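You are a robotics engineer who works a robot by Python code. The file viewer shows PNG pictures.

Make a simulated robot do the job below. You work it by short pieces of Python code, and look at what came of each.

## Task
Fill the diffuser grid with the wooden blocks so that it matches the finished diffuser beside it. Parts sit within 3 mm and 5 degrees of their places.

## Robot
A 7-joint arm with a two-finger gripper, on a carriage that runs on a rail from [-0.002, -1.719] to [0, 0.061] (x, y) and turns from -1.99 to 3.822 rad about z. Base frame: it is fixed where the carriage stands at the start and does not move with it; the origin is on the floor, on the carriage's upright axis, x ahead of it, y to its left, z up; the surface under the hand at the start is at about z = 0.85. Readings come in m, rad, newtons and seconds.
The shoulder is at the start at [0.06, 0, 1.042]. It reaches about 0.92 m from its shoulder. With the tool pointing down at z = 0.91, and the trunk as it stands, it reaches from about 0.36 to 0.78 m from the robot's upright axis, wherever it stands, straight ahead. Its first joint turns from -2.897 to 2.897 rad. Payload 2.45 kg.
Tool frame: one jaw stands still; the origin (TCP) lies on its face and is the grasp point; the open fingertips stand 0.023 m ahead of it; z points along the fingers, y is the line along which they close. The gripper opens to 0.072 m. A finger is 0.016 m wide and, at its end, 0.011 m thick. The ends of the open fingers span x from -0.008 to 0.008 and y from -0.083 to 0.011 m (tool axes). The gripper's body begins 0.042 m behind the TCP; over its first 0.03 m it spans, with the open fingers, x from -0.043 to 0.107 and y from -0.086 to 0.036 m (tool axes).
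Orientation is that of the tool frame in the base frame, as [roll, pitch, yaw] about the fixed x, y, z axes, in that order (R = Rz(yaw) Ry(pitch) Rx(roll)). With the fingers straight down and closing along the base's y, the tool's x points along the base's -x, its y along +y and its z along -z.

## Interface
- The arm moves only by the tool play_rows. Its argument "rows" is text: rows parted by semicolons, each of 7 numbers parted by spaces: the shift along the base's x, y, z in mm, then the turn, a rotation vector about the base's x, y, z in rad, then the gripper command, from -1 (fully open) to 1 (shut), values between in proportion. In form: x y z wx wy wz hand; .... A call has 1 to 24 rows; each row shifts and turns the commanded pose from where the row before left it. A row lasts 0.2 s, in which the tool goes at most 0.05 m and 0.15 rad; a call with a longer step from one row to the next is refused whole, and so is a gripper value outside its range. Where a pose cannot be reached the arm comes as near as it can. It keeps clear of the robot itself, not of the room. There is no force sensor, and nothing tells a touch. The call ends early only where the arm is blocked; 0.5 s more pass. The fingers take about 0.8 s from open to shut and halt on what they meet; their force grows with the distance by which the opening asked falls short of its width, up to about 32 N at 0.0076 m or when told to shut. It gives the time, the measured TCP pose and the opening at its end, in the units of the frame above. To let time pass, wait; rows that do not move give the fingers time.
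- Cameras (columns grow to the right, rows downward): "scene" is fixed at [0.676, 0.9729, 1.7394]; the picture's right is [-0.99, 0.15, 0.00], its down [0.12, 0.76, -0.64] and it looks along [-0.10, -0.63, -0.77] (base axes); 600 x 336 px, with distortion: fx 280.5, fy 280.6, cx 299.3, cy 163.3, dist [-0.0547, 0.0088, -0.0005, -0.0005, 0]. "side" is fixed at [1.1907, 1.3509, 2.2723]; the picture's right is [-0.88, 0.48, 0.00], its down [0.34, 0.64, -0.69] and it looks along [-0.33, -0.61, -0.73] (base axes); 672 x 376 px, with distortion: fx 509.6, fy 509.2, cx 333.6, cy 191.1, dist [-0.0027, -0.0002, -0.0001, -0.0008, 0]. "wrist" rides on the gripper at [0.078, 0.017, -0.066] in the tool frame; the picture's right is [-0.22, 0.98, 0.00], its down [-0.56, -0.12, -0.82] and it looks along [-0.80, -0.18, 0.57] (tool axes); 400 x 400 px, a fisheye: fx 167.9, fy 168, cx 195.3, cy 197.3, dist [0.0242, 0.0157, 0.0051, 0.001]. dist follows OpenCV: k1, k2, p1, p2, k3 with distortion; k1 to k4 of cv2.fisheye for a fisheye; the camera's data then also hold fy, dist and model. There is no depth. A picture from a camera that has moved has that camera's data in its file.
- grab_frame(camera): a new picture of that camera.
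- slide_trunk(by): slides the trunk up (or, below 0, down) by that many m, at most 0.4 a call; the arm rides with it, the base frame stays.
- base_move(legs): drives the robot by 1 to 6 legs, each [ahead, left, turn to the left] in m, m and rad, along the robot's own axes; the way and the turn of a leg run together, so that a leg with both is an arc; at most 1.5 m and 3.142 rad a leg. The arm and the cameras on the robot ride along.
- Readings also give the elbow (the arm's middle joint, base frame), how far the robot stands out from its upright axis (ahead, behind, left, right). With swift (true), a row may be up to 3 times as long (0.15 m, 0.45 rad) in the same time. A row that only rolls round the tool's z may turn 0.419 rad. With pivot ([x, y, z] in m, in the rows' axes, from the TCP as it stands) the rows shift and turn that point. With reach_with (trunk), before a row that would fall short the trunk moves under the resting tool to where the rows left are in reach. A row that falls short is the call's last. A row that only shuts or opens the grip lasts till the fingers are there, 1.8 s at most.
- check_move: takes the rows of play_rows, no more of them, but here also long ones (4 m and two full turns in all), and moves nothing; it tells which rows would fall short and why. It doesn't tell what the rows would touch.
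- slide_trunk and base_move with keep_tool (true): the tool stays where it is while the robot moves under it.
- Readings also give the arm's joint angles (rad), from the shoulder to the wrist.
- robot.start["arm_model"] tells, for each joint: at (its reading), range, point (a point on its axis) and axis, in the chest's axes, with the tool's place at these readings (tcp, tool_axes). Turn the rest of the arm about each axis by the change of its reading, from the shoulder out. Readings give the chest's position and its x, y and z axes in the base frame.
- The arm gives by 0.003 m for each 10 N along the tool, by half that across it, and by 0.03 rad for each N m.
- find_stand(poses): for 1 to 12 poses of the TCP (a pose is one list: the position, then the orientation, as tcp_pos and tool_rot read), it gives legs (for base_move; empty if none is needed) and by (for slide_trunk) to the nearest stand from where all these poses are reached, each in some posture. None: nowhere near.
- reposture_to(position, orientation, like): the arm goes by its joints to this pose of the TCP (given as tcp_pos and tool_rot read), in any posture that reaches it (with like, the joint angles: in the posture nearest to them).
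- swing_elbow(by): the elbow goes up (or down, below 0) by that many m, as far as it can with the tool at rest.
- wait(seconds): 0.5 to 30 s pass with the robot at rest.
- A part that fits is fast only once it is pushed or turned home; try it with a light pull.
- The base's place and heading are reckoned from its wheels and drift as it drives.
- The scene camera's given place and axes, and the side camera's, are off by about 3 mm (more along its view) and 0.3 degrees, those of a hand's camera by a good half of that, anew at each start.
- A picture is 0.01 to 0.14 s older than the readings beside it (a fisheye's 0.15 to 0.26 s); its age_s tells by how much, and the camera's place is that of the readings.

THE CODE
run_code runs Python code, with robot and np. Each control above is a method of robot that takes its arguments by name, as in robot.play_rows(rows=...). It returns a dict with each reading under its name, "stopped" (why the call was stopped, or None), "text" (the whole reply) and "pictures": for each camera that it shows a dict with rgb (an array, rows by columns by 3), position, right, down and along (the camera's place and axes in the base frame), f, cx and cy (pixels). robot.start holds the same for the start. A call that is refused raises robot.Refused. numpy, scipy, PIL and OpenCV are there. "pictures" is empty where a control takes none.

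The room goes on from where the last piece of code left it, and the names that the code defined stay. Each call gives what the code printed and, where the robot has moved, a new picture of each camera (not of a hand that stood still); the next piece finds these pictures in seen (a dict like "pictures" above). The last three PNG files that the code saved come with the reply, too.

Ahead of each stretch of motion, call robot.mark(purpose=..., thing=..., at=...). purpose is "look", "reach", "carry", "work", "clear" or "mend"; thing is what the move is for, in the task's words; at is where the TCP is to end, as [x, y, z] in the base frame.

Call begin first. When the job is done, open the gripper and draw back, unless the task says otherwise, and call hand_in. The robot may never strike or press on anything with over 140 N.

Request:
begin()

```text
The code runs in /workdir/runs/start0.
time_s: 0.0
tcp_pos: [0.4118, -0.1022, 1.1757]
tool_rot: [-3.141, 0.0, 3.14]
finger_gap: 0.0718
joint angles: [0.215, 0.037, -0.07, 1.927, -0.393, 1.393, -0.682]
elbow: [0.1113, -0.0145, 1.4444]
trunk travel left (down, up): [-0.525, 0.065]
robot x, y, heading: [0.0016, 0.0012, 0.003]
stands out: [0.477, 0.228, 0.271, 1.929]
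chest position: [0.0004, 0.0002, 1.0429]
chest axes: [[1.0, 0.0, 0.0], [0.0, 1.0, 0.0], [0.0, 0.0, 1.0]]
at 0 s; pictures: scene, wrist, side
```

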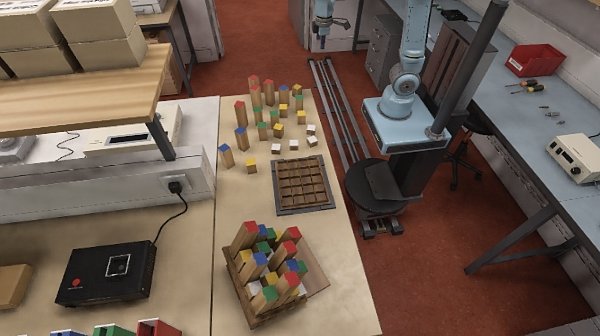

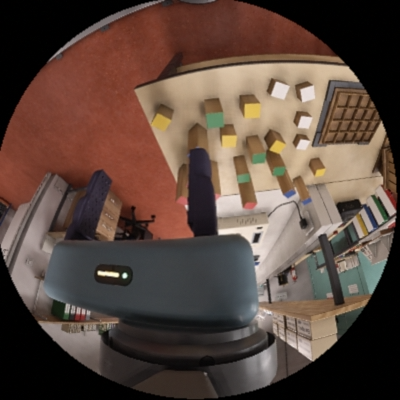

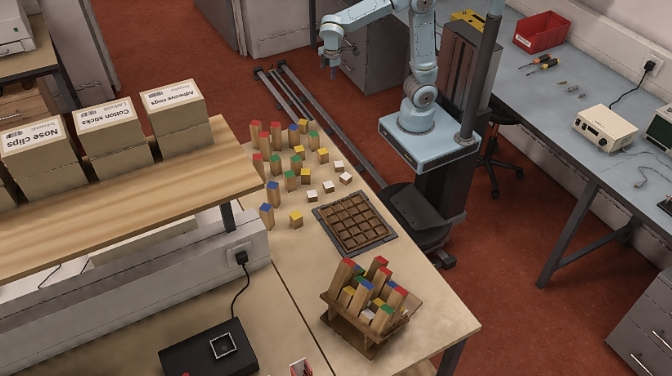

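```python
import numpy as np, cv2, json, os
from PIL import Image
print(robot.start.keys())
for k,v in robot.start.items():
    if k!='pictures': print(k, v)
P=robot.start['pictures']
for k,v in P.items():
    print(k,{a:(b if a!='rgb' else b.shape) for a,b in v.items()})
def crop(rgb,x0,y0,x1,y1,s,name):
    im=cv2.resize(rgb[y0:y1,x0:x1],None,fx=s,fy=s,interpolation=cv2.INTER_CUBIC)
    Image.fromarray(im).save(name)
crop(P['scene']['rgb'],200,60,360,336,5,'a.png')
crop(P['side']['rgb'],230,105,440,370,5,'b.png')
crop(P['wrist']['rgb'],130,50,400,240,5,'c.png')
print(os.listdir('.'))
```

```text
dict_keys(['stopped', 'text', 'time_s', 'tcp_pos', 'tool_rot', 'finger_gap', 'joint angles', 'elbow', 'trunk travel left (down, up)', 'robot x, y, heading', 'stands out', 'chest position', 'chest axes', 'pictures', 'arm_model'])
stopped None
text time_s: 0.0
tcp_pos: [0.4118, -0.1022, 1.1757]
tool_rot: [-3.141, 0.0, 3.14]
finger_gap: 0.0718
joint angles: [0.215, 0.037, -0.07, 1.927, -0.393, 1.393, -0.682]
elbow: [0.1113, -0.0145, 1.4444]
trunk travel left (down, up): [-0.525, 0.065]
robot x, y, heading: [0.0016, 0.0012, 0.003]
stands out: [0.477, 0.228, 0.271, 1.929]
chest position: [0.0004, 0.0002, 1.0429]
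chest axes: [[1.0, 0.0, 0.0], [0.0, 1.0, 0.0], [0.0, 0.0, 1.0]]
time_s 0.0
tcp_pos [0.4118, -0.1022, 1.1757]
tool_rot [-3.141, 0.0, 3.14]
finger_gap 0.0718
joint angles [0.215, 0.037, -0.07, 1.927, -0.393, 1.393, -0.682]
elbow [0.1113, -0.0145, 1.4444]
trunk travel left (down, up) [-0.525, 0.065]
robot x, y, heading [0.0016, 0.0012, 0.003]
stands out [0.477, 0.228, 0.271, 1.929]
chest position [0.0004, 0.0002, 1.0429]
chest axes [[1.0, 0.0, 0.0], [0.0, 1.0, 0.0], [0.0, 0.0, 1.0]]
arm_model {'at': [0.2145, 0.03752, -0.07034, 1.92702, -0.39287, 1.39207, -0.68173], 'range': [[-2.86234, 2.86234], [-1.46608, 2.05949], [-2.56563, 2.56563], [0.03491, 2.56563], [-2.86234, 2.86234], [-2.86234, 2.86234], [-3.00197, 3.00197]], 'point': [[0.06, 0.0, -0.1684], [0.06, 0.0, 0.0], [0.0645, -0.001, 0.1217], [0.1116, -0.014, 0.4042], [0.2176, -0.045, 0.3997], [0.4129, -0.1024, 0.3152], [0.4129, -0.1024, 0.2452]], 'axis': [[0.0, 0.0, -1.0], [0.2129, 0.9771, 0.0], [0.0366, -0.008, 0.9993], [0.281, 0.9597, -0.0026], [0.886, -0.2605, -0.3835], [0.5457, 0.6724, -0.5001], [0.0, 0.0, -1.0]], 'slides': [False, False, False, False, False, False, False], 'tcp': [0.4129, -0.1024, 0.1336], 'tool_axes': [[-1.0, 0.0, 0.0], [0.0, 1.0, 0.0], [0.0, 0.0, -1.0]]}
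scene {'position': array([0.676 , 0.9729, 1.7394]), 'right': array([-0.9883,  0.1527,  0.    ]), 'down': array([ 0.1179,  0.7631, -0.6355]), 'along': array([-0.097 , -0.628 , -0.7721]), 'f': 280.5, 'cx': 299.3, 'cy': 163.3, 'fy': 280.6, 'dist': array([-0.0547,  0.0088, -0.0005, -0.0005,  0.    ]), 'model': 'radial', 'age_s': 0.064, 'rgb': (336, 600, 3)}
wrist {'position': array([ 0.3354, -0.0858,  1.241 ]), 'right': array([2.186e-01, 9.758e-01, 8.000e-04]), 'down': array([ 0.5602, -0.1261,  0.8188]), 'along': array([ 0.799 , -0.1786, -0.5741]), 'f': 167.9, 'cx': 195.3, 'cy': 197.3, 'fy': 168.0, 'dist': array([0.0242, 0.0157, 0.0051, 0.001 ]), 'model': 'fisheye', 'age_s': 0.157, 'rgb': (400, 400, 3)}
side {'position': array([1.1907, 1.3509, 2.2723]), 'right': array([-0.8797,  0.4755,  0.    ]), 'down': array([ 0.3449,  0.6382, -0.6883]), 'along': array([-0.3273, -0.6055, -0.7254]), 'f': 509.6, 'cx': 333.6, 'cy': 191.1, 'fy': 509.2, 'dist': array([-0.0027, -0.0002, -0.0001, -0.0008,  0.    ]), 'model': 'radial', 'age_s': 0.105, 'rgb': (376, 672, 3)}
['now.json', '.link', '.new', 'a.png', '.mark', 'c.png', '.shown', 'printed.txt', 'pics', 'b.png']
at 0 s; pictures: a.png, b.png, c.png
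```

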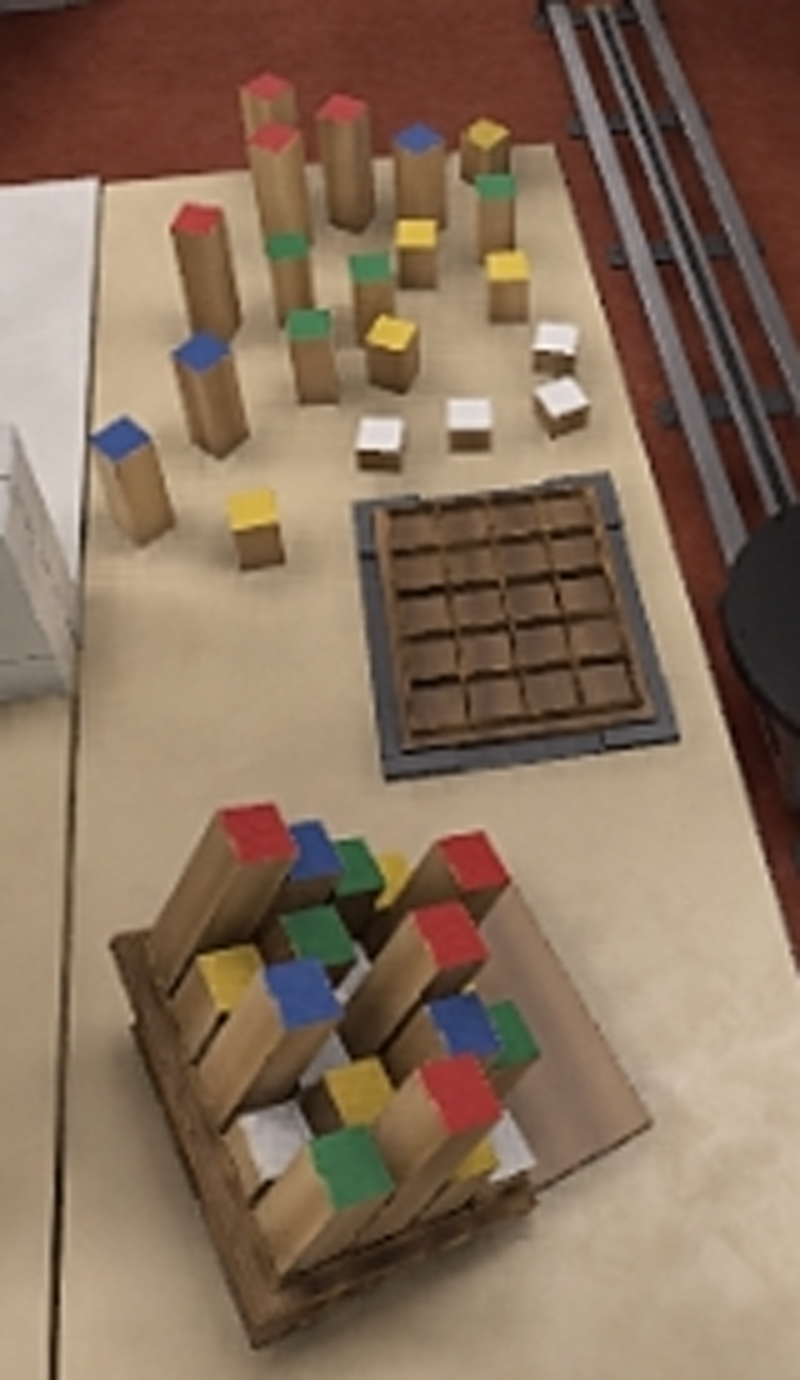

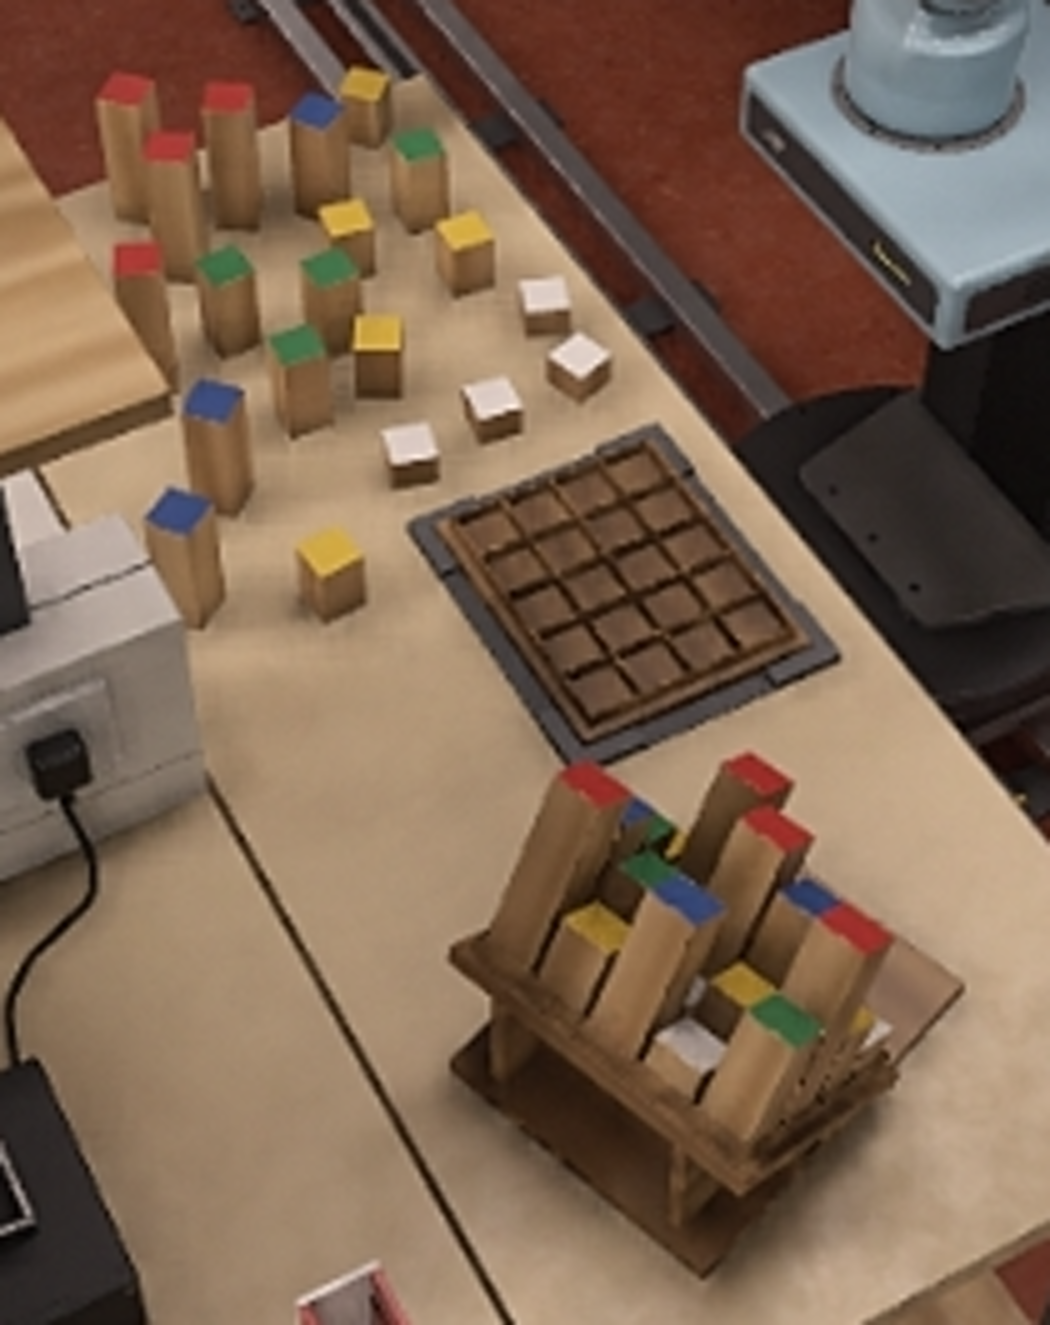

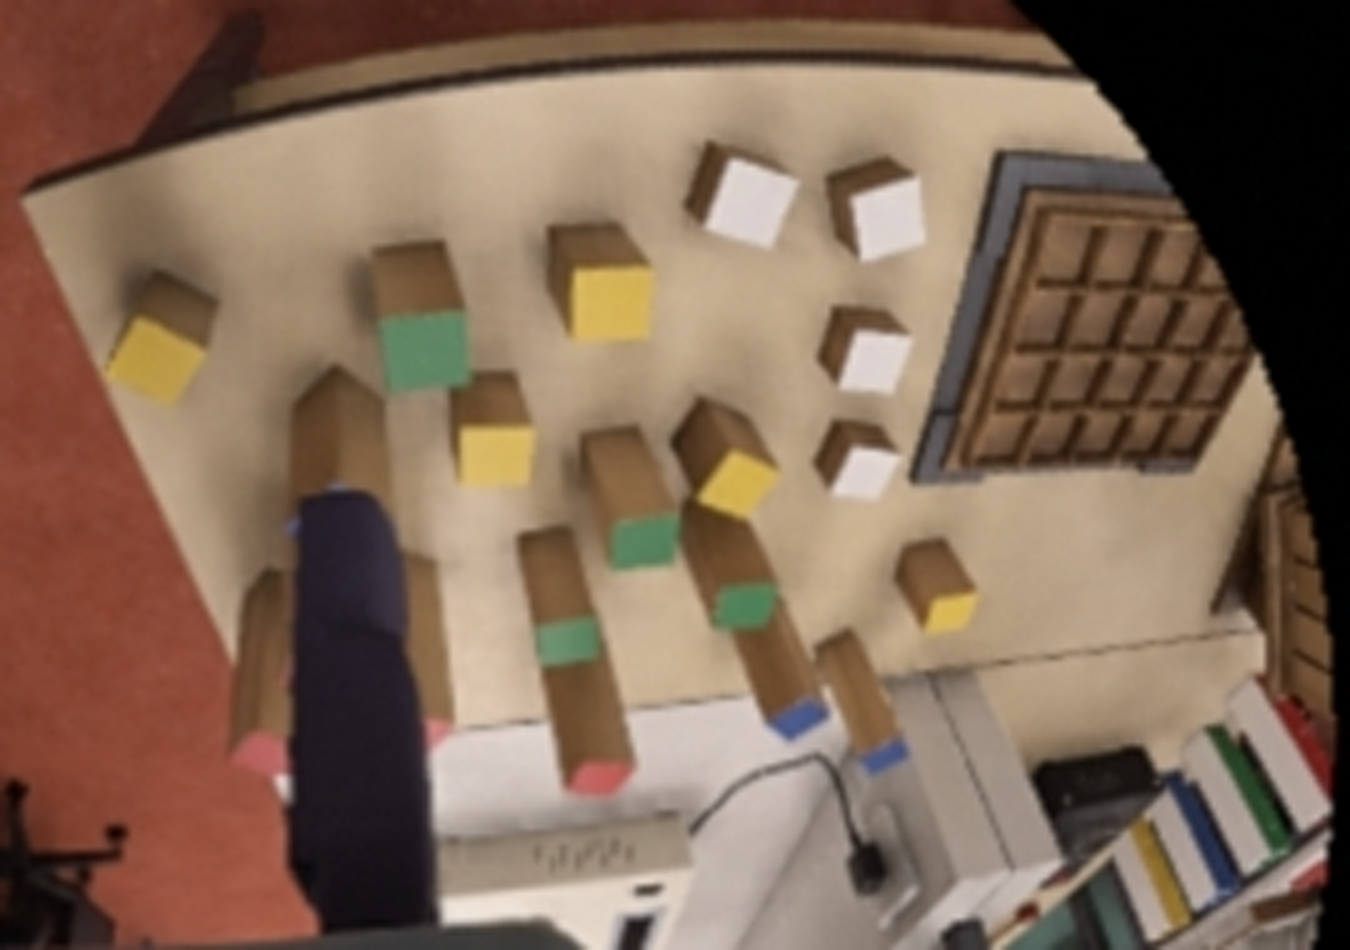

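```python
import time
from scipy.spatial.transform import Rotation as Rot
from scipy.optimize import least_squares
def camR(c):
    R=np.array([c['right'],c['down'],c['along']],float)
    u,s,vt=np.linalg.svd(R); return u@vt
def proj(c,X):
    X=np.atleast_2d(np.asarray(X,float)); R=camR(c)
    p=(X-c['position'])@R.T
    d=np.asarray(c['dist'],float)
    if c['model']=='fisheye':
        r=np.hypot(p[:,0],p[:,1]); th=np.arctan2(r,p[:,2])
        td=th*(1+d[0]*th**2+d[1]*th**4+d[2]*th**6+d[3]*th**8)
        s=td/np.maximum(r,1e-12)
        return np.c_[c['f']*p[:,0]*s+c['cx'],c['fy']*p[:,1]*s+c['cy']]
    x=p[:,0]/p[:,2]; y=p[:,1]/p[:,2]; r2=x*x+y*y
    k=1+d[0]*r2+d[1]*r2**2+d[4]*r2**3
    xd=x*k+2*d[2]*x*y+d[3]*(r2+2*x*x); yd=y*k+d[2]*(r2+2*y*y)+2*d[3]*x*y
    return np.c_[c['f']*xd+c['cx'],c['fy']*yd+c['cy']]
def ray(c,uv):
    uv=np.atleast_2d(np.asarray(uv,float)); d=np.asarray(c['dist'],float)
    x=(uv[:,0]-c['cx'])/c['f']; y=(uv[:,1]-c['cy'])/c['fy']
    if c['model']=='fisheye':
        td=np.hypot(x,y); th=td.copy()
        for i in range(30):
            f=th*(1+d[0]*th**2+d[1]*th**4+d[2]*th**6+d[3]*th**8)-td
            df=1+3*d[0]*th**2+5*d[1]*th**4+7*d[2]*th**6+9*d[3]*th**8
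            th-=f/df
        s=np.sin(th)/np.maximum(td,1e-12)
        v=np.c_[x*s,y*s,np.cos(th)]
    else:
        K=np.array([[c['f'],0,c['cx']],[0,c['fy'],c['cy']],[0,0,1]])
        p=cv2.undistortPointsIter(uv.reshape(-1,1,2),K,d,None,None,(3,50,1e-9)).reshape(-1,2)
        v=np.c_[p,np.ones(len(p))]; v/=np.linalg.norm(v,axis=1)[:,None]
    return v@camR(c)
def onz(c,uv,z):
    v=ray(c,uv); t=(z-c['position'][2])/v[:,2]
    return c['position']+v*t[:,None]
def tri(obs):
    A=np.zeros((3,3)); b=np.zeros(3)
    for c,uv in obs:
        v=ray(c,uv)[0]; M=np.eye(3)-np.outer(v,v); A+=M; b+=M@c['position']
    X=np.linalg.solve(A,b)
    return X,[np.round(proj(c,X)[0]-uv,2) for c,uv in obs]
S,D,W=P['scene'],P['side'],P['wrist']
fs=lambda x,y:np.array([200+(x+.5)/5-.5,60+(y+.5)/5-.5])
fd=lambda x,y:np.array([230+(x+.5)/5-.5,105+(y+.5)/5-.5])
fw=lambda x,y:np.array([130+(x+.5)/5-.5,50+(y+.5)/5-.5])
tops={
'R1':((267,86),(127,88),(258,752)),
'R2':((343,108),(228,96),None),
'R3':((274,137),(169,146),None),
'R4':((197,219),(137,257),(600,776)),
'B1':((418,138),(316,111),None),
'B2':((203,351),(213,400),(797,719)),
'B3':((121,438),(179,511),(884,755)),
'G1':((495,186),(418,144),(425,351)),
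'G2':((287,246),(224,266),(568,641)),
'G3':((370,267),(329,267),(643,541)),
'G4':((309,325),(297,345),(745,606)),
'Y1':((486,133),(365,83),(156,360)),
'Y2':((416,234),(346,217),(496,455)),
'Y3':((507,266),(463,231),(611,303)),
'Y4':((392,333),(378,332),(738,483)),
'Y5':((253,508),(329,552),(950,612)),
'W1':((556,337),(544,294),(751,203)),
'W2':((562,394),(578,355),(887,219)),
'W3':((469,412),(491,397),(874,361)),
'W4':((380,433),(410,442),(864,472)),
}
B0={}
for k,(a,b,c) in tops.items():
    o=[(S,fs(*a)),(D,fd(*b))]
    if c: o.append((W,fw(*c)))
    X,r=tri(o); B0[k]=X
    print(k,np.round(X,4),r)
for nm,a,b,c in [('g00',(375,508),(438,523),(946,468)),('g10',(594,485),(646,440),(1029,189)),('g11',(654,716),(808,643),None),('g01',(402,749),(584,743),None),
  ('m00',(354,502),(408,524),(912,478)),('m10',(609,472),(656,425),(1000,152)),('m11',(679,738),(840,655),None),('tablecorner',(553,145),(420,75),(22,197))]:
    o=[(S,fs(*a)),(D,fd(*b))]
    if c: o.append((W,fw(*c)))
    X,r=tri(o); print(nm,np.round(X,4),r)
```

```text
R1 [ 0.7097 -0.2098  0.9779] [array([ 1.38, -0.62]), array([-1.05,  1.3 ]), array([0.14, 0.8 ])]
R2 [ 0.6464 -0.1408  0.9949] [array([ 0.31, -1.04]), array([-0.12,  1.23])]
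R3 [ 0.7113 -0.1058  0.9953] [array([ 0.28, -1.11]), array([-0.07,  1.31])]
R4 [ 0.7791 -0.0166  0.9796] [array([ 1.33, -0.74]), array([-0.69,  1.63]), array([-0.1,  1. ])]
B1 [ 0.5808 -0.1214  0.9684] [array([ 0.31, -1.  ]), array([-0.12,  1.18])]
B2 [0.7811 0.1215 0.9545] [array([ 1.22, -0.79]), array([-0.92,  1.28]), array([0.24, 0.44])]
B3 [0.845  0.2084 0.9542] [array([ 1.39, -0.76]), array([-1.01,  1.33]), array([0.24, 0.48])]
G1 [ 0.5107 -0.085   0.9321] [array([ 1.09, -0.84]), array([-0.49,  1.34]), array([-0.13,  1.09])]
G2 [ 0.7074 -0.0289  0.9303] [array([ 1.16, -0.66]), array([-0.63,  1.32]), array([-0.04,  0.85])]
G3 [0.6365 0.0108 0.9302] [array([ 1.2 , -0.73]), array([-0.6 ,  1.34]), array([-0.08,  0.96])]
G4 [0.6949 0.0766 0.9302] [array([ 1.17, -0.86]), array([-0.77,  1.36]), array([0.14, 0.55])]
Y1 [ 0.5018 -0.2019  0.9083] [array([ 1.04, -0.75]), array([-0.31,  1.43]), array([-0.33,  1.43])]
Y2 [ 0.589  -0.0591  0.906 ] [array([ 1.08, -0.86]), array([-0.43,  1.46]), array([-0.15,  1.02])]
Y3 [ 0.5133 -0.0011  0.9059] [array([ 0.96, -0.8 ]), array([-0.38,  1.21]), array([-0.12,  0.89])]
Y4 [0.6249 0.0701 0.9054] [array([ 1.16, -0.92]), array([-0.66,  1.41]), array([0.06, 0.68])]
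Y5 [0.7532 0.2512 0.9045] [array([ 1.19, -0.75]), array([-0.87,  1.19]), array([0.23, 0.39])]
W1 [0.4802 0.0716 0.8818] [array([ 1.06, -0.98]), array([-0.57,  1.33]), array([0.06, 0.64])]
W2 [0.489  0.1427 0.8814] [array([ 0.83, -0.84]), array([-0.54,  1.1 ]), array([0.14, 0.32])]
W3 [0.5697 0.1512 0.8809] [array([ 1.09, -0.88]), array([-0.56,  1.28]), array([0.03, 0.64])]
W4 [0.646  0.1634 0.8804] [array([ 1.28, -0.91]), array([-0.84,  1.39]), array([0.18, 0.56])]
g00 [0.6586 0.2335 0.8667] [array([ 1.16, -0.78]), array([-0.83,  1.18]), array([0.22, 0.41])]
g10 [0.4789 0.2338 0.8651] [array([ 0.73, -0.96]), array([-0.13,  1.18]), array([-0.12,  0.57])]
g11 [0.4898 0.476  0.8949] [array([-0.27, -0.85]), array([0.51, 0.75])]
g01 [0.6671 0.4749 0.893 ] [array([-0.17, -0.69]), array([0.38, 0.63])]
m00 [0.6745 0.2169 0.8573] [array([ 1.27, -0.71]), array([-0.65,  1.23]), array([0.02, 0.72])]
m10 [0.4619 0.2168 0.8583] [array([ 0.83, -0.78]), array([-0.6 ,  1.02]), array([0.19, 0.24])]
m11 [0.4773 0.4972 0.8973] [array([-0.34, -0.92]), array([0.59, 0.79])]
tablecorner [ 0.4245 -0.2518  0.8518] [array([ 0.72, -0.95]), array([0.05, 1.53]), array([-0.37,  1.25])]
at 0 s; pictures: none, as the robot has not moved
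```

```python
def grab(cam,n=1):
    L=[]
    for i in range(n):
        r=robot.grab_frame(camera=cam); L.append(r['pictures'][cam])
    c=dict(L[-1]); c['img']=np.mean([l['rgb'].astype(np.float32) for l in L],0)
    c['all']=L; c['reading']={k:v for k,v in r.items() if k not in('pictures','text')}
    return c
S1=grab('scene',6); D1=grab('side',6); W1=grab('wrist',6)
for c in (S1,D1,W1):
    print(np.std(c['all'][0]['rgb'].astype(float)-c['all'][1]['rgb']), [l['position'] for l in c['all'][:3]], c['reading'])
def crop(rgb,x0,y0,x1,y1,s,name,g=1.0):
    im=cv2.resize(np.asarray(rgb,np.float32)[y0:y1,x0:x1],None,fx=s,fy=s,interpolation=cv2.INTER_CUBIC)
    im=255*(np.clip(im,0,255)/255)**g
    Image.fromarray(im.astype(np.uint8)).save(name)
crop(S1['img'],215,212,335,332,10,'a.png',0.8)
crop(D1['img'],312,248,432,368,10,'b.png',0.8)
crop(S1['img'],262,148,342,222,14,'c.png',0.8)
```

```text
1.098951545939051 [array([0.676 , 0.9729, 1.7394]), array([0.676 , 0.9729, 1.7394]), array([0.676 , 0.9729, 1.7394])] {'stopped': None, 'taken': ''}
1.0822378965854793 [array([1.1907, 1.3509, 2.2723]), array([1.1907, 1.3509, 2.2723]), array([1.1907, 1.3509, 2.2723])] {'stopped': None, 'taken': ''}
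2.6840352929202504 [array([ 0.3354, -0.0858,  1.241 ]), array([ 0.3354, -0.0858,  1.241 ]), array([ 0.3354, -0.0858,  1.241 ])] {'stopped': None, 'taken': ''}
at 0 s; pictures: a.png, b.png, c.png
```

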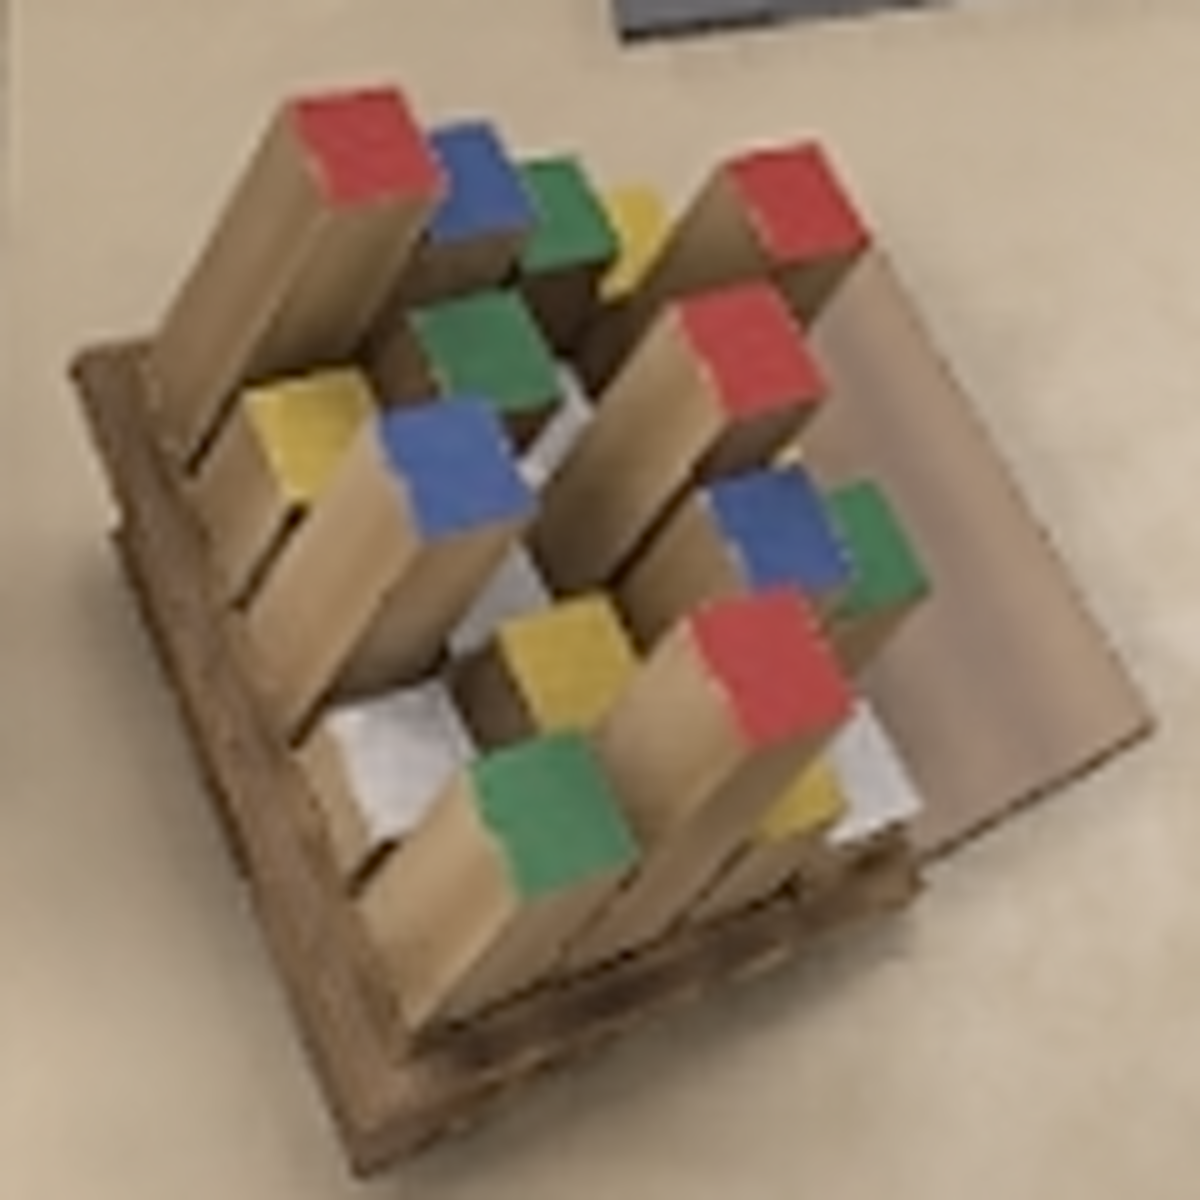

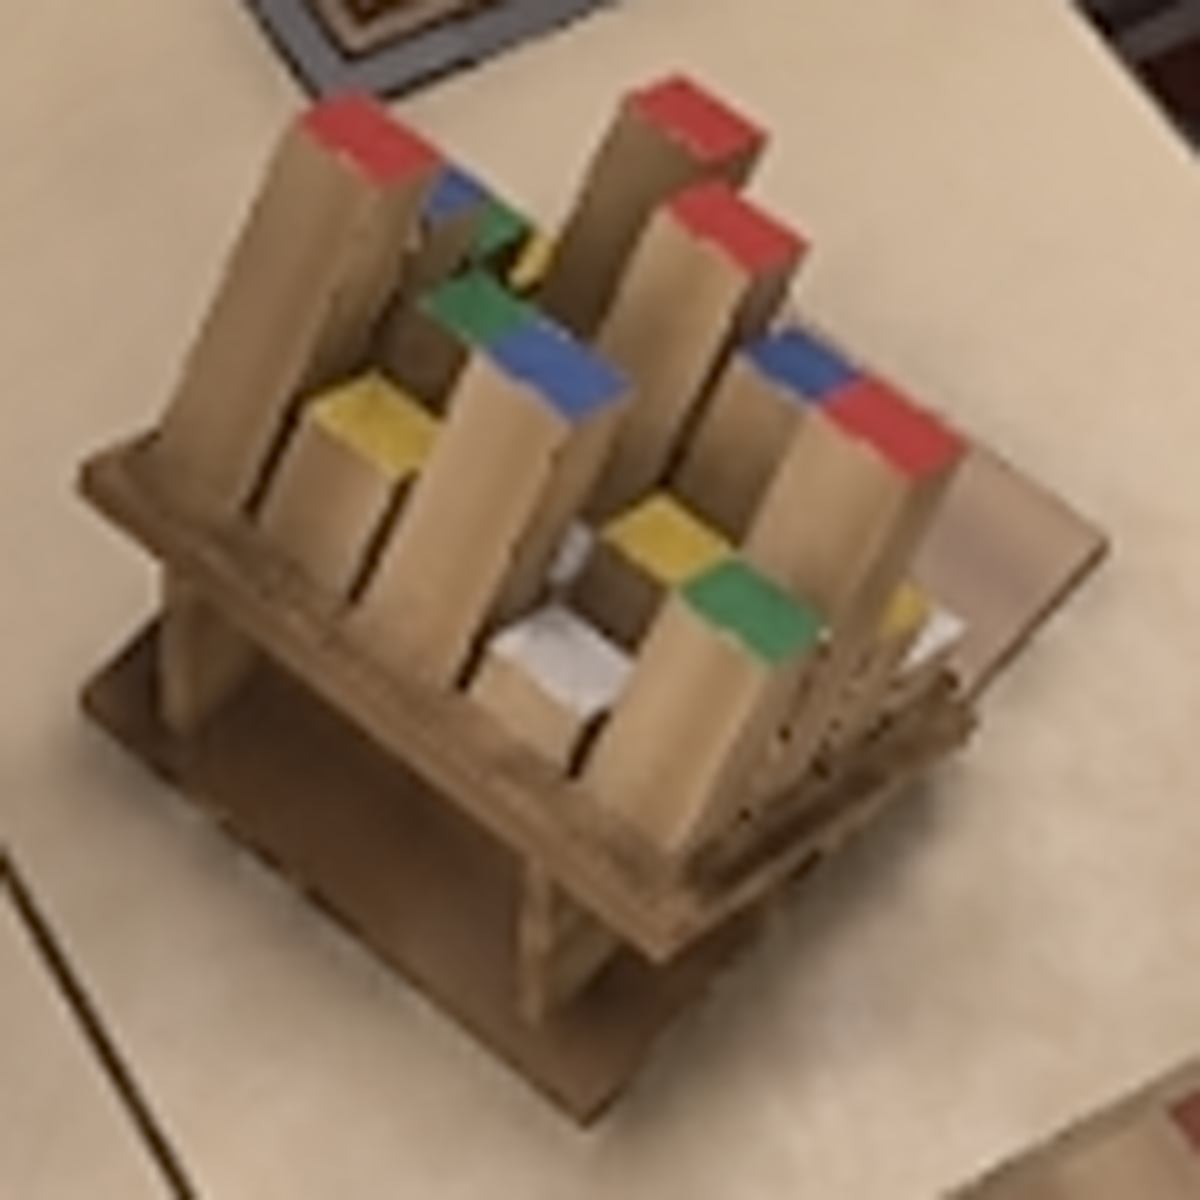

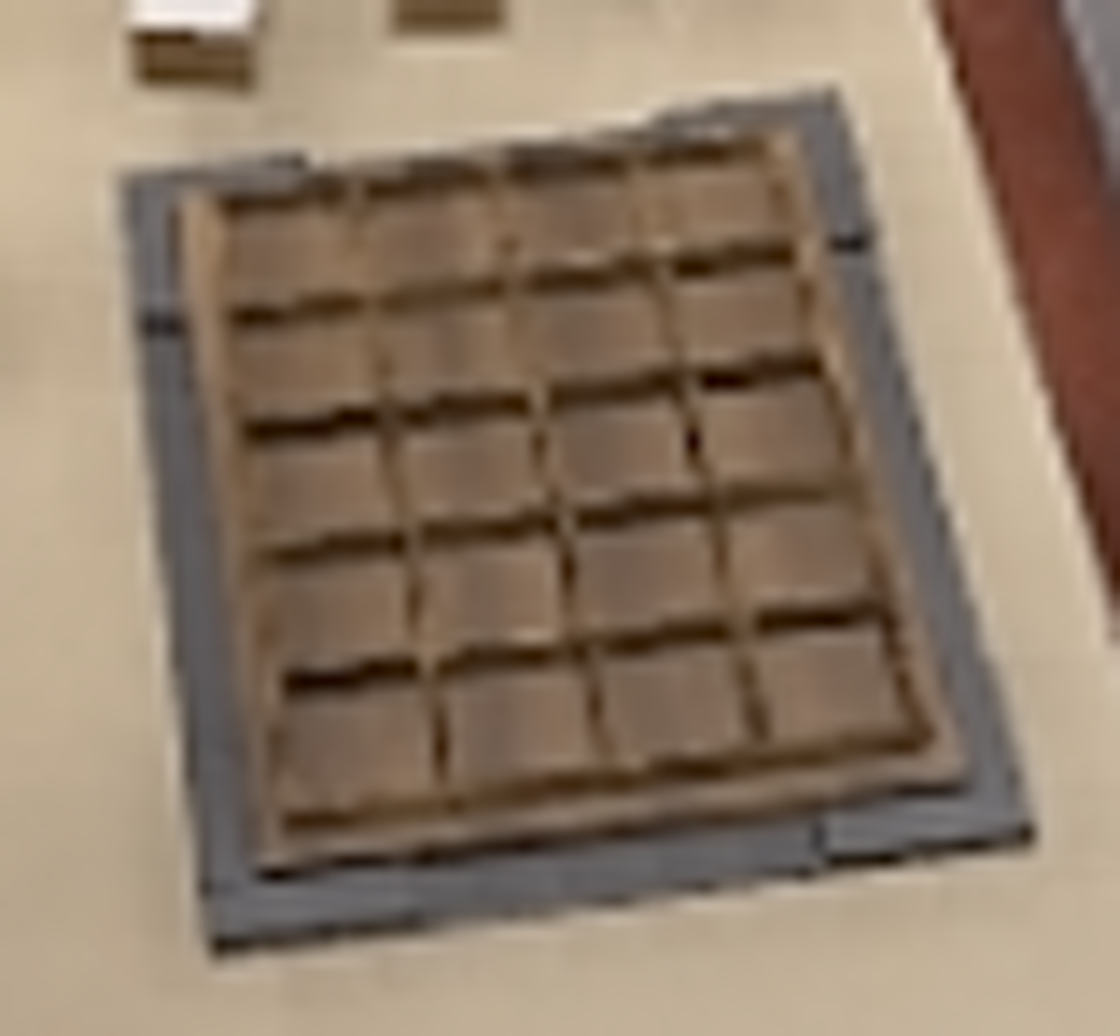

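```python
from scipy.ndimage import map_coordinates, gaussian_filter
def Rz(a): c,s=np.cos(a),np.sin(a); return np.array([[c,-s,0],[s,c,0],[0,0,1.]])
SG=np.array([[sx,sy,sz] for sx in(-1,1) for sy in(-1,1) for sz in(-1,1)],float)
EDG=[(i,j) for i in range(8) for j in range(i+1,8) if np.abs(SG[i]-SG[j]).sum()==2]
def hit(o,v,box):
    c,R,h=box; oo=(o-c)@R; vv=v@R
    vv=np.where(np.abs(vv)<1e-12,1e-12,vv)
    t1=(-h-oo)/vv; t2=(h-oo)/vv
    tn=np.minimum(t1,t2); tf=np.maximum(t1,t2).min(1); ax=tn.argmax(1); tn=tn.max(1)
    ok=(tn<tf)&(tn>0)
    return np.where(ok,tn,np.inf),ax*2+(vv[np.arange(len(vv)),ax]<0)
def visible(cam,X,boxes,eps=6e-4):
    o=cam['position']; d=X-o; L=np.linalg.norm(d,axis=1); v=d/L[:,None]
    ok=np.ones(len(X),bool)
    for b in boxes:
        t,_=hit(o,v,(b[0],b[1],b[2]-5e-5)); ok&=~(t<L-eps)
    return ok
def samp(img,uv):
    sh=uv.shape[:-1]; u=uv.reshape(-1,2)
    return np.stack([map_coordinates(img[...,k],[u[:,1],u[:,0]],order=3,mode='nearest',prefilter=False) for k in range(3)],-1).reshape(*sh,3)
from scipy.ndimage import spline_filter
def prep(c):
    if 'spl' not in c:
        im=np.asarray(c.get('img',c['rgb']),np.float64)
        c['spl']=np.stack([spline_filter(im[...,k],3) for k in range(3)],-1)
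    return c
def edge_meas(c,p,n,rad):
    prep(c); ts=np.arange(-rad-1.5,rad+1.51,0.25); tg=np.c_[-n[:,1],n[:,0]]
    pr=0
    for a in(-.6,0,.6): pr=pr+samp(c['spl'],p[:,None]+a*tg[:,None]+ts[None,:,None]*n[:,None])/3
    g=(pr[:,4:]-pr[:,:-4]); tt=ts[2:-2]
    Y=g@np.array([.299,.587,.114]); m=Y**2+0.35*((g[...,0]-Y)**2+(g[...,2]-Y)**2); m=np.sqrt(m)
    pk=(m[:,1:-1]>=m[:,:-2])&(m[:,1:-1]>m[:,2:])
    sc=np.where(pk&(np.abs(tt[1:-1])<=rad),m[:,1:-1]*np.exp(-.5*(tt[1:-1]/rad)**2),0)
    k=sc.argmax(1)+1; i=np.arange(len(p)); a,b,cc=m[i,k-1],m[i,k],m[i,k+1]
    den=a-2*b+cc; off=np.where(den<-1e-9,0.5*(a-cc)/np.minimum(den,-1e-9),0)
    return tt[k]+np.clip(off,-1,1)*.25, np.where(sc.max(1)>0,b,0)
def box_samples(cam,box,others,step=1.2,endpx=1.5,which='all',mask=None):
    c,R,h=box; out=[]
    oo=(cam['position']-c)@R
    for i,j in EDG:
        mid=(SG[i]+SG[j])/2; ax=[k for k in range(3) if mid[k]!=0]
        fv=[oo[k]*mid[k]>h[k] for k in ax]
        if not any(fv): continue
        kind='top' if mid[2]>0 else ('bot' if mid[2]<0 else ('sil' if not all(fv) else 'crease'))
        if which!='all' and kind not in which: continue
        e=proj(cam,c+(SG[[i,j]]*h)@R.T); L=np.linalg.norm(e[1]-e[0])
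        if L<2*endpx+1: continue
        s=np.linspace(endpx/L,1-endpx/L,max(2,int((L-2*endpx)/step)+1))
        l=SG[i]+s[:,None]*(SG[j]-SG[i]); X=c+(l*h)@R.T
        p=proj(cam,X); t=proj(cam,X+1e-4*(R@(SG[j]-SG[i])))-p; t/=np.linalg.norm(t,axis=1)[:,None]
        n=np.c_[-t[:,1],t[:,0]]
        ok=visible(cam,X,[(b[0],b[1],b[2]+0.0015) for b in others])
        H,Wd=cam['rgb'].shape[:2]
        ok&=(p[:,0]>4)&(p[:,1]>4)&(p[:,0]<Wd-5)&(p[:,1]<H-5)
        if mask is not None:
            q=np.clip(np.round(p).astype(int),0,[Wd-1,H-1]); ok&=mask[q[:,1],q[:,0]]
        if ok.any(): out.append((l[ok],p[ok],n[ok],kind))
    return out
def draw(cam,boxes,roi,s,name,occl=None,g=0.85,pts=None,mask=None):
    x0,y0,x1,y1=roi
    im=cv2.resize(np.asarray(cam.get('img',cam['rgb']),np.float32)[y0:y1,x0:x1],None,fx=s,fy=s,interpolation=cv2.INTER_CUBIC)
    im=np.ascontiguousarray((255*(np.clip(im,0,255)/255)**g).astype(np.uint8))
    allb=list(boxes)+(occl or [])
    for b in boxes:
        c,R,h=b
        for i,j in EDG:
            t=np.linspace(0,1,40)[:,None]; X=c+((SG[i]+t*(SG[j]-SG[i]))*h)@R.T
            ok=visible(cam,X,allb); p=(proj(cam,X)-[x0,y0]+.5)*s-.5
            for k in range(39):
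                if ok[k] and ok[k+1] and np.abs(p[k:k+2]).max()<1e4:
                    cv2.line(im,tuple(np.round(p[k]*16).astype(int).tolist()),tuple(np.round(p[k+1]*16).astype(int).tolist()),(0,255,255),1,cv2.LINE_AA,4)
    if pts is not None:
        for p in (np.asarray(pts)-[x0,y0]+.5)*s-.5: cv2.circle(im,(int(round(p[0])),int(round(p[1]))),2,(255,0,255),-1)
    if name: Image.fromarray(im).save(name)
    return im
# initial yaw from wrist/side search
HT={'W':.030,'Y':.055,'G':.080,'B':.105,'R':.130}; ZT=0.851; BW=0.034
def bbox(k,p,w=None,zt=None,h=None):
    h=HT[k[0]] if h is None else h; w=BW if w is None else w; zt=ZT if zt is None else zt
    return (np.array([p[0],p[1],zt+h/2]),Rz(p[2]),np.array([w/2,w/2,h/2]))
def pert(c,d):
    o=dict(c); R=Rot.from_rotvec(d[3:6]).as_matrix()
    o['position']=c['position']+d[:3]
    for k in('right','down','along'): o[k]=R@c[k]
    return o
for c in(S1,D1,W1): prep(c)
# shift fixed cams roughly to agree with the triangulated points
names=list(tops)
def f(x):
    cs=[pert(S1,x[:6]),pert(D1,x[6:12]),pert(W1,x[12:18])]; r=[]
    for i,k in enumerate(names):
        X=np.r_[x[24+2*i:26+2*i],x[18+'WYGBR'.index(k[0])]]
        for c,fn,uv in zip(cs,(fs,fd,fw),tops[k]):
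            if uv: r+=list((proj(c,X)[0]-fn(*uv))/0.25)
    r+=list(x[:12]/np.tile([.003]*3+[.004]*3,2))+list(x[12:18]/np.array([.002]*3+[.003]*3))
    return np.array(r)
x0=np.r_[np.zeros(18),.881,.906,.931,.955,.98,0,np.concatenate([B0[k][:2] for k in names])]
sol=least_squares(f,x0,x_scale=.001); x=sol.x
print(np.round(x[:18].reshape(3,6),4),x[18:23],np.sqrt(np.mean(sol.fun**2)))
cd=x[:18].reshape(3,6).copy()
cs=[pert(S1,cd[0]),pert(D1,cd[1]),pert(W1,cd[2])]
ZT=np.mean(x[18:23])-0.08
BP={}
for i,k in enumerate(names):
    best=None
    for a in np.radians(np.arange(-45,45,3)):
        b=bbox(k,[*x[24+2*i:26+2*i],a]); sc=0
        for c,uv in zip(cs,tops[k]):
            if uv is None: continue
            ss=box_samples(c,b,[],which=('top',))
            p=np.vstack([s[1] for s in ss]); n=np.vstack([s[2] for s in ss])
            sc+=np.linalg.norm(samp(c['spl'],p+.7*n)-samp(c['spl'],p-.7*n),axis=1).mean()
        if best is None or sc>best[0]: best=(sc,a)
    BP[k]=np.r_[x[24+2*i:26+2*i],best[1]]
    print(k,np.round(BP[k][:2],4),np.degrees(best[1]).round())
bx=[bbox(k,BP[k]) for k in names]
draw(cs[0],bx,(210,68,330,182),10,'a.png'); draw(cs[1],bx,(245,112,365,235),10,'b.png'); draw(cs[2],bx,(140,70,340,220),7,'c.png')
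```

```text
[[-0.0017 -0.0012 -0.0023 -0.0002  0.0007 -0.0033]
 [ 0.0014  0.0003  0.0012  0.0032 -0.0037 -0.0014]
 [ 0.0001  0.0004  0.0005  0.0003 -0.0003  0.003 ]] [0.87803437 0.90278578 0.92788234 0.95254035 0.97685839] 0.47771121634830405
R1 [ 0.7086 -0.2073] -42.0
R2 [ 0.6417 -0.1572] -33.0
R3 [ 0.7074 -0.1226] -39.0
R4 [ 0.7789 -0.0146] -21.0
B1 [ 0.5761 -0.1341] 39.0
B2 [0.7811 0.1238] -45.0
B3 [0.8449 0.2108] 36.0
G1 [ 0.5109 -0.0834] -9.0
G2 [ 0.7073 -0.0266] 3.0
G3 [0.6364 0.0132] 3.0
G4 [0.6951 0.0789] -6.0
Y1 [ 0.5018 -0.2013] -45.0
Y2 [ 0.589 -0.057] -9.0
Y3 [0.5133 0.0012] -3.0
Y4 [0.6251 0.0726] -27.0
Y5 [0.7534 0.2538] 3.0
W1 [0.4802 0.0742] -18.0
W2 [0.4893 0.1456] 18.0
W3 [0.5698 0.154 ] -9.0
W4 [0.6461 0.166 ] -15.0
at 0 s; pictures: a.png, b.png, c.png
```

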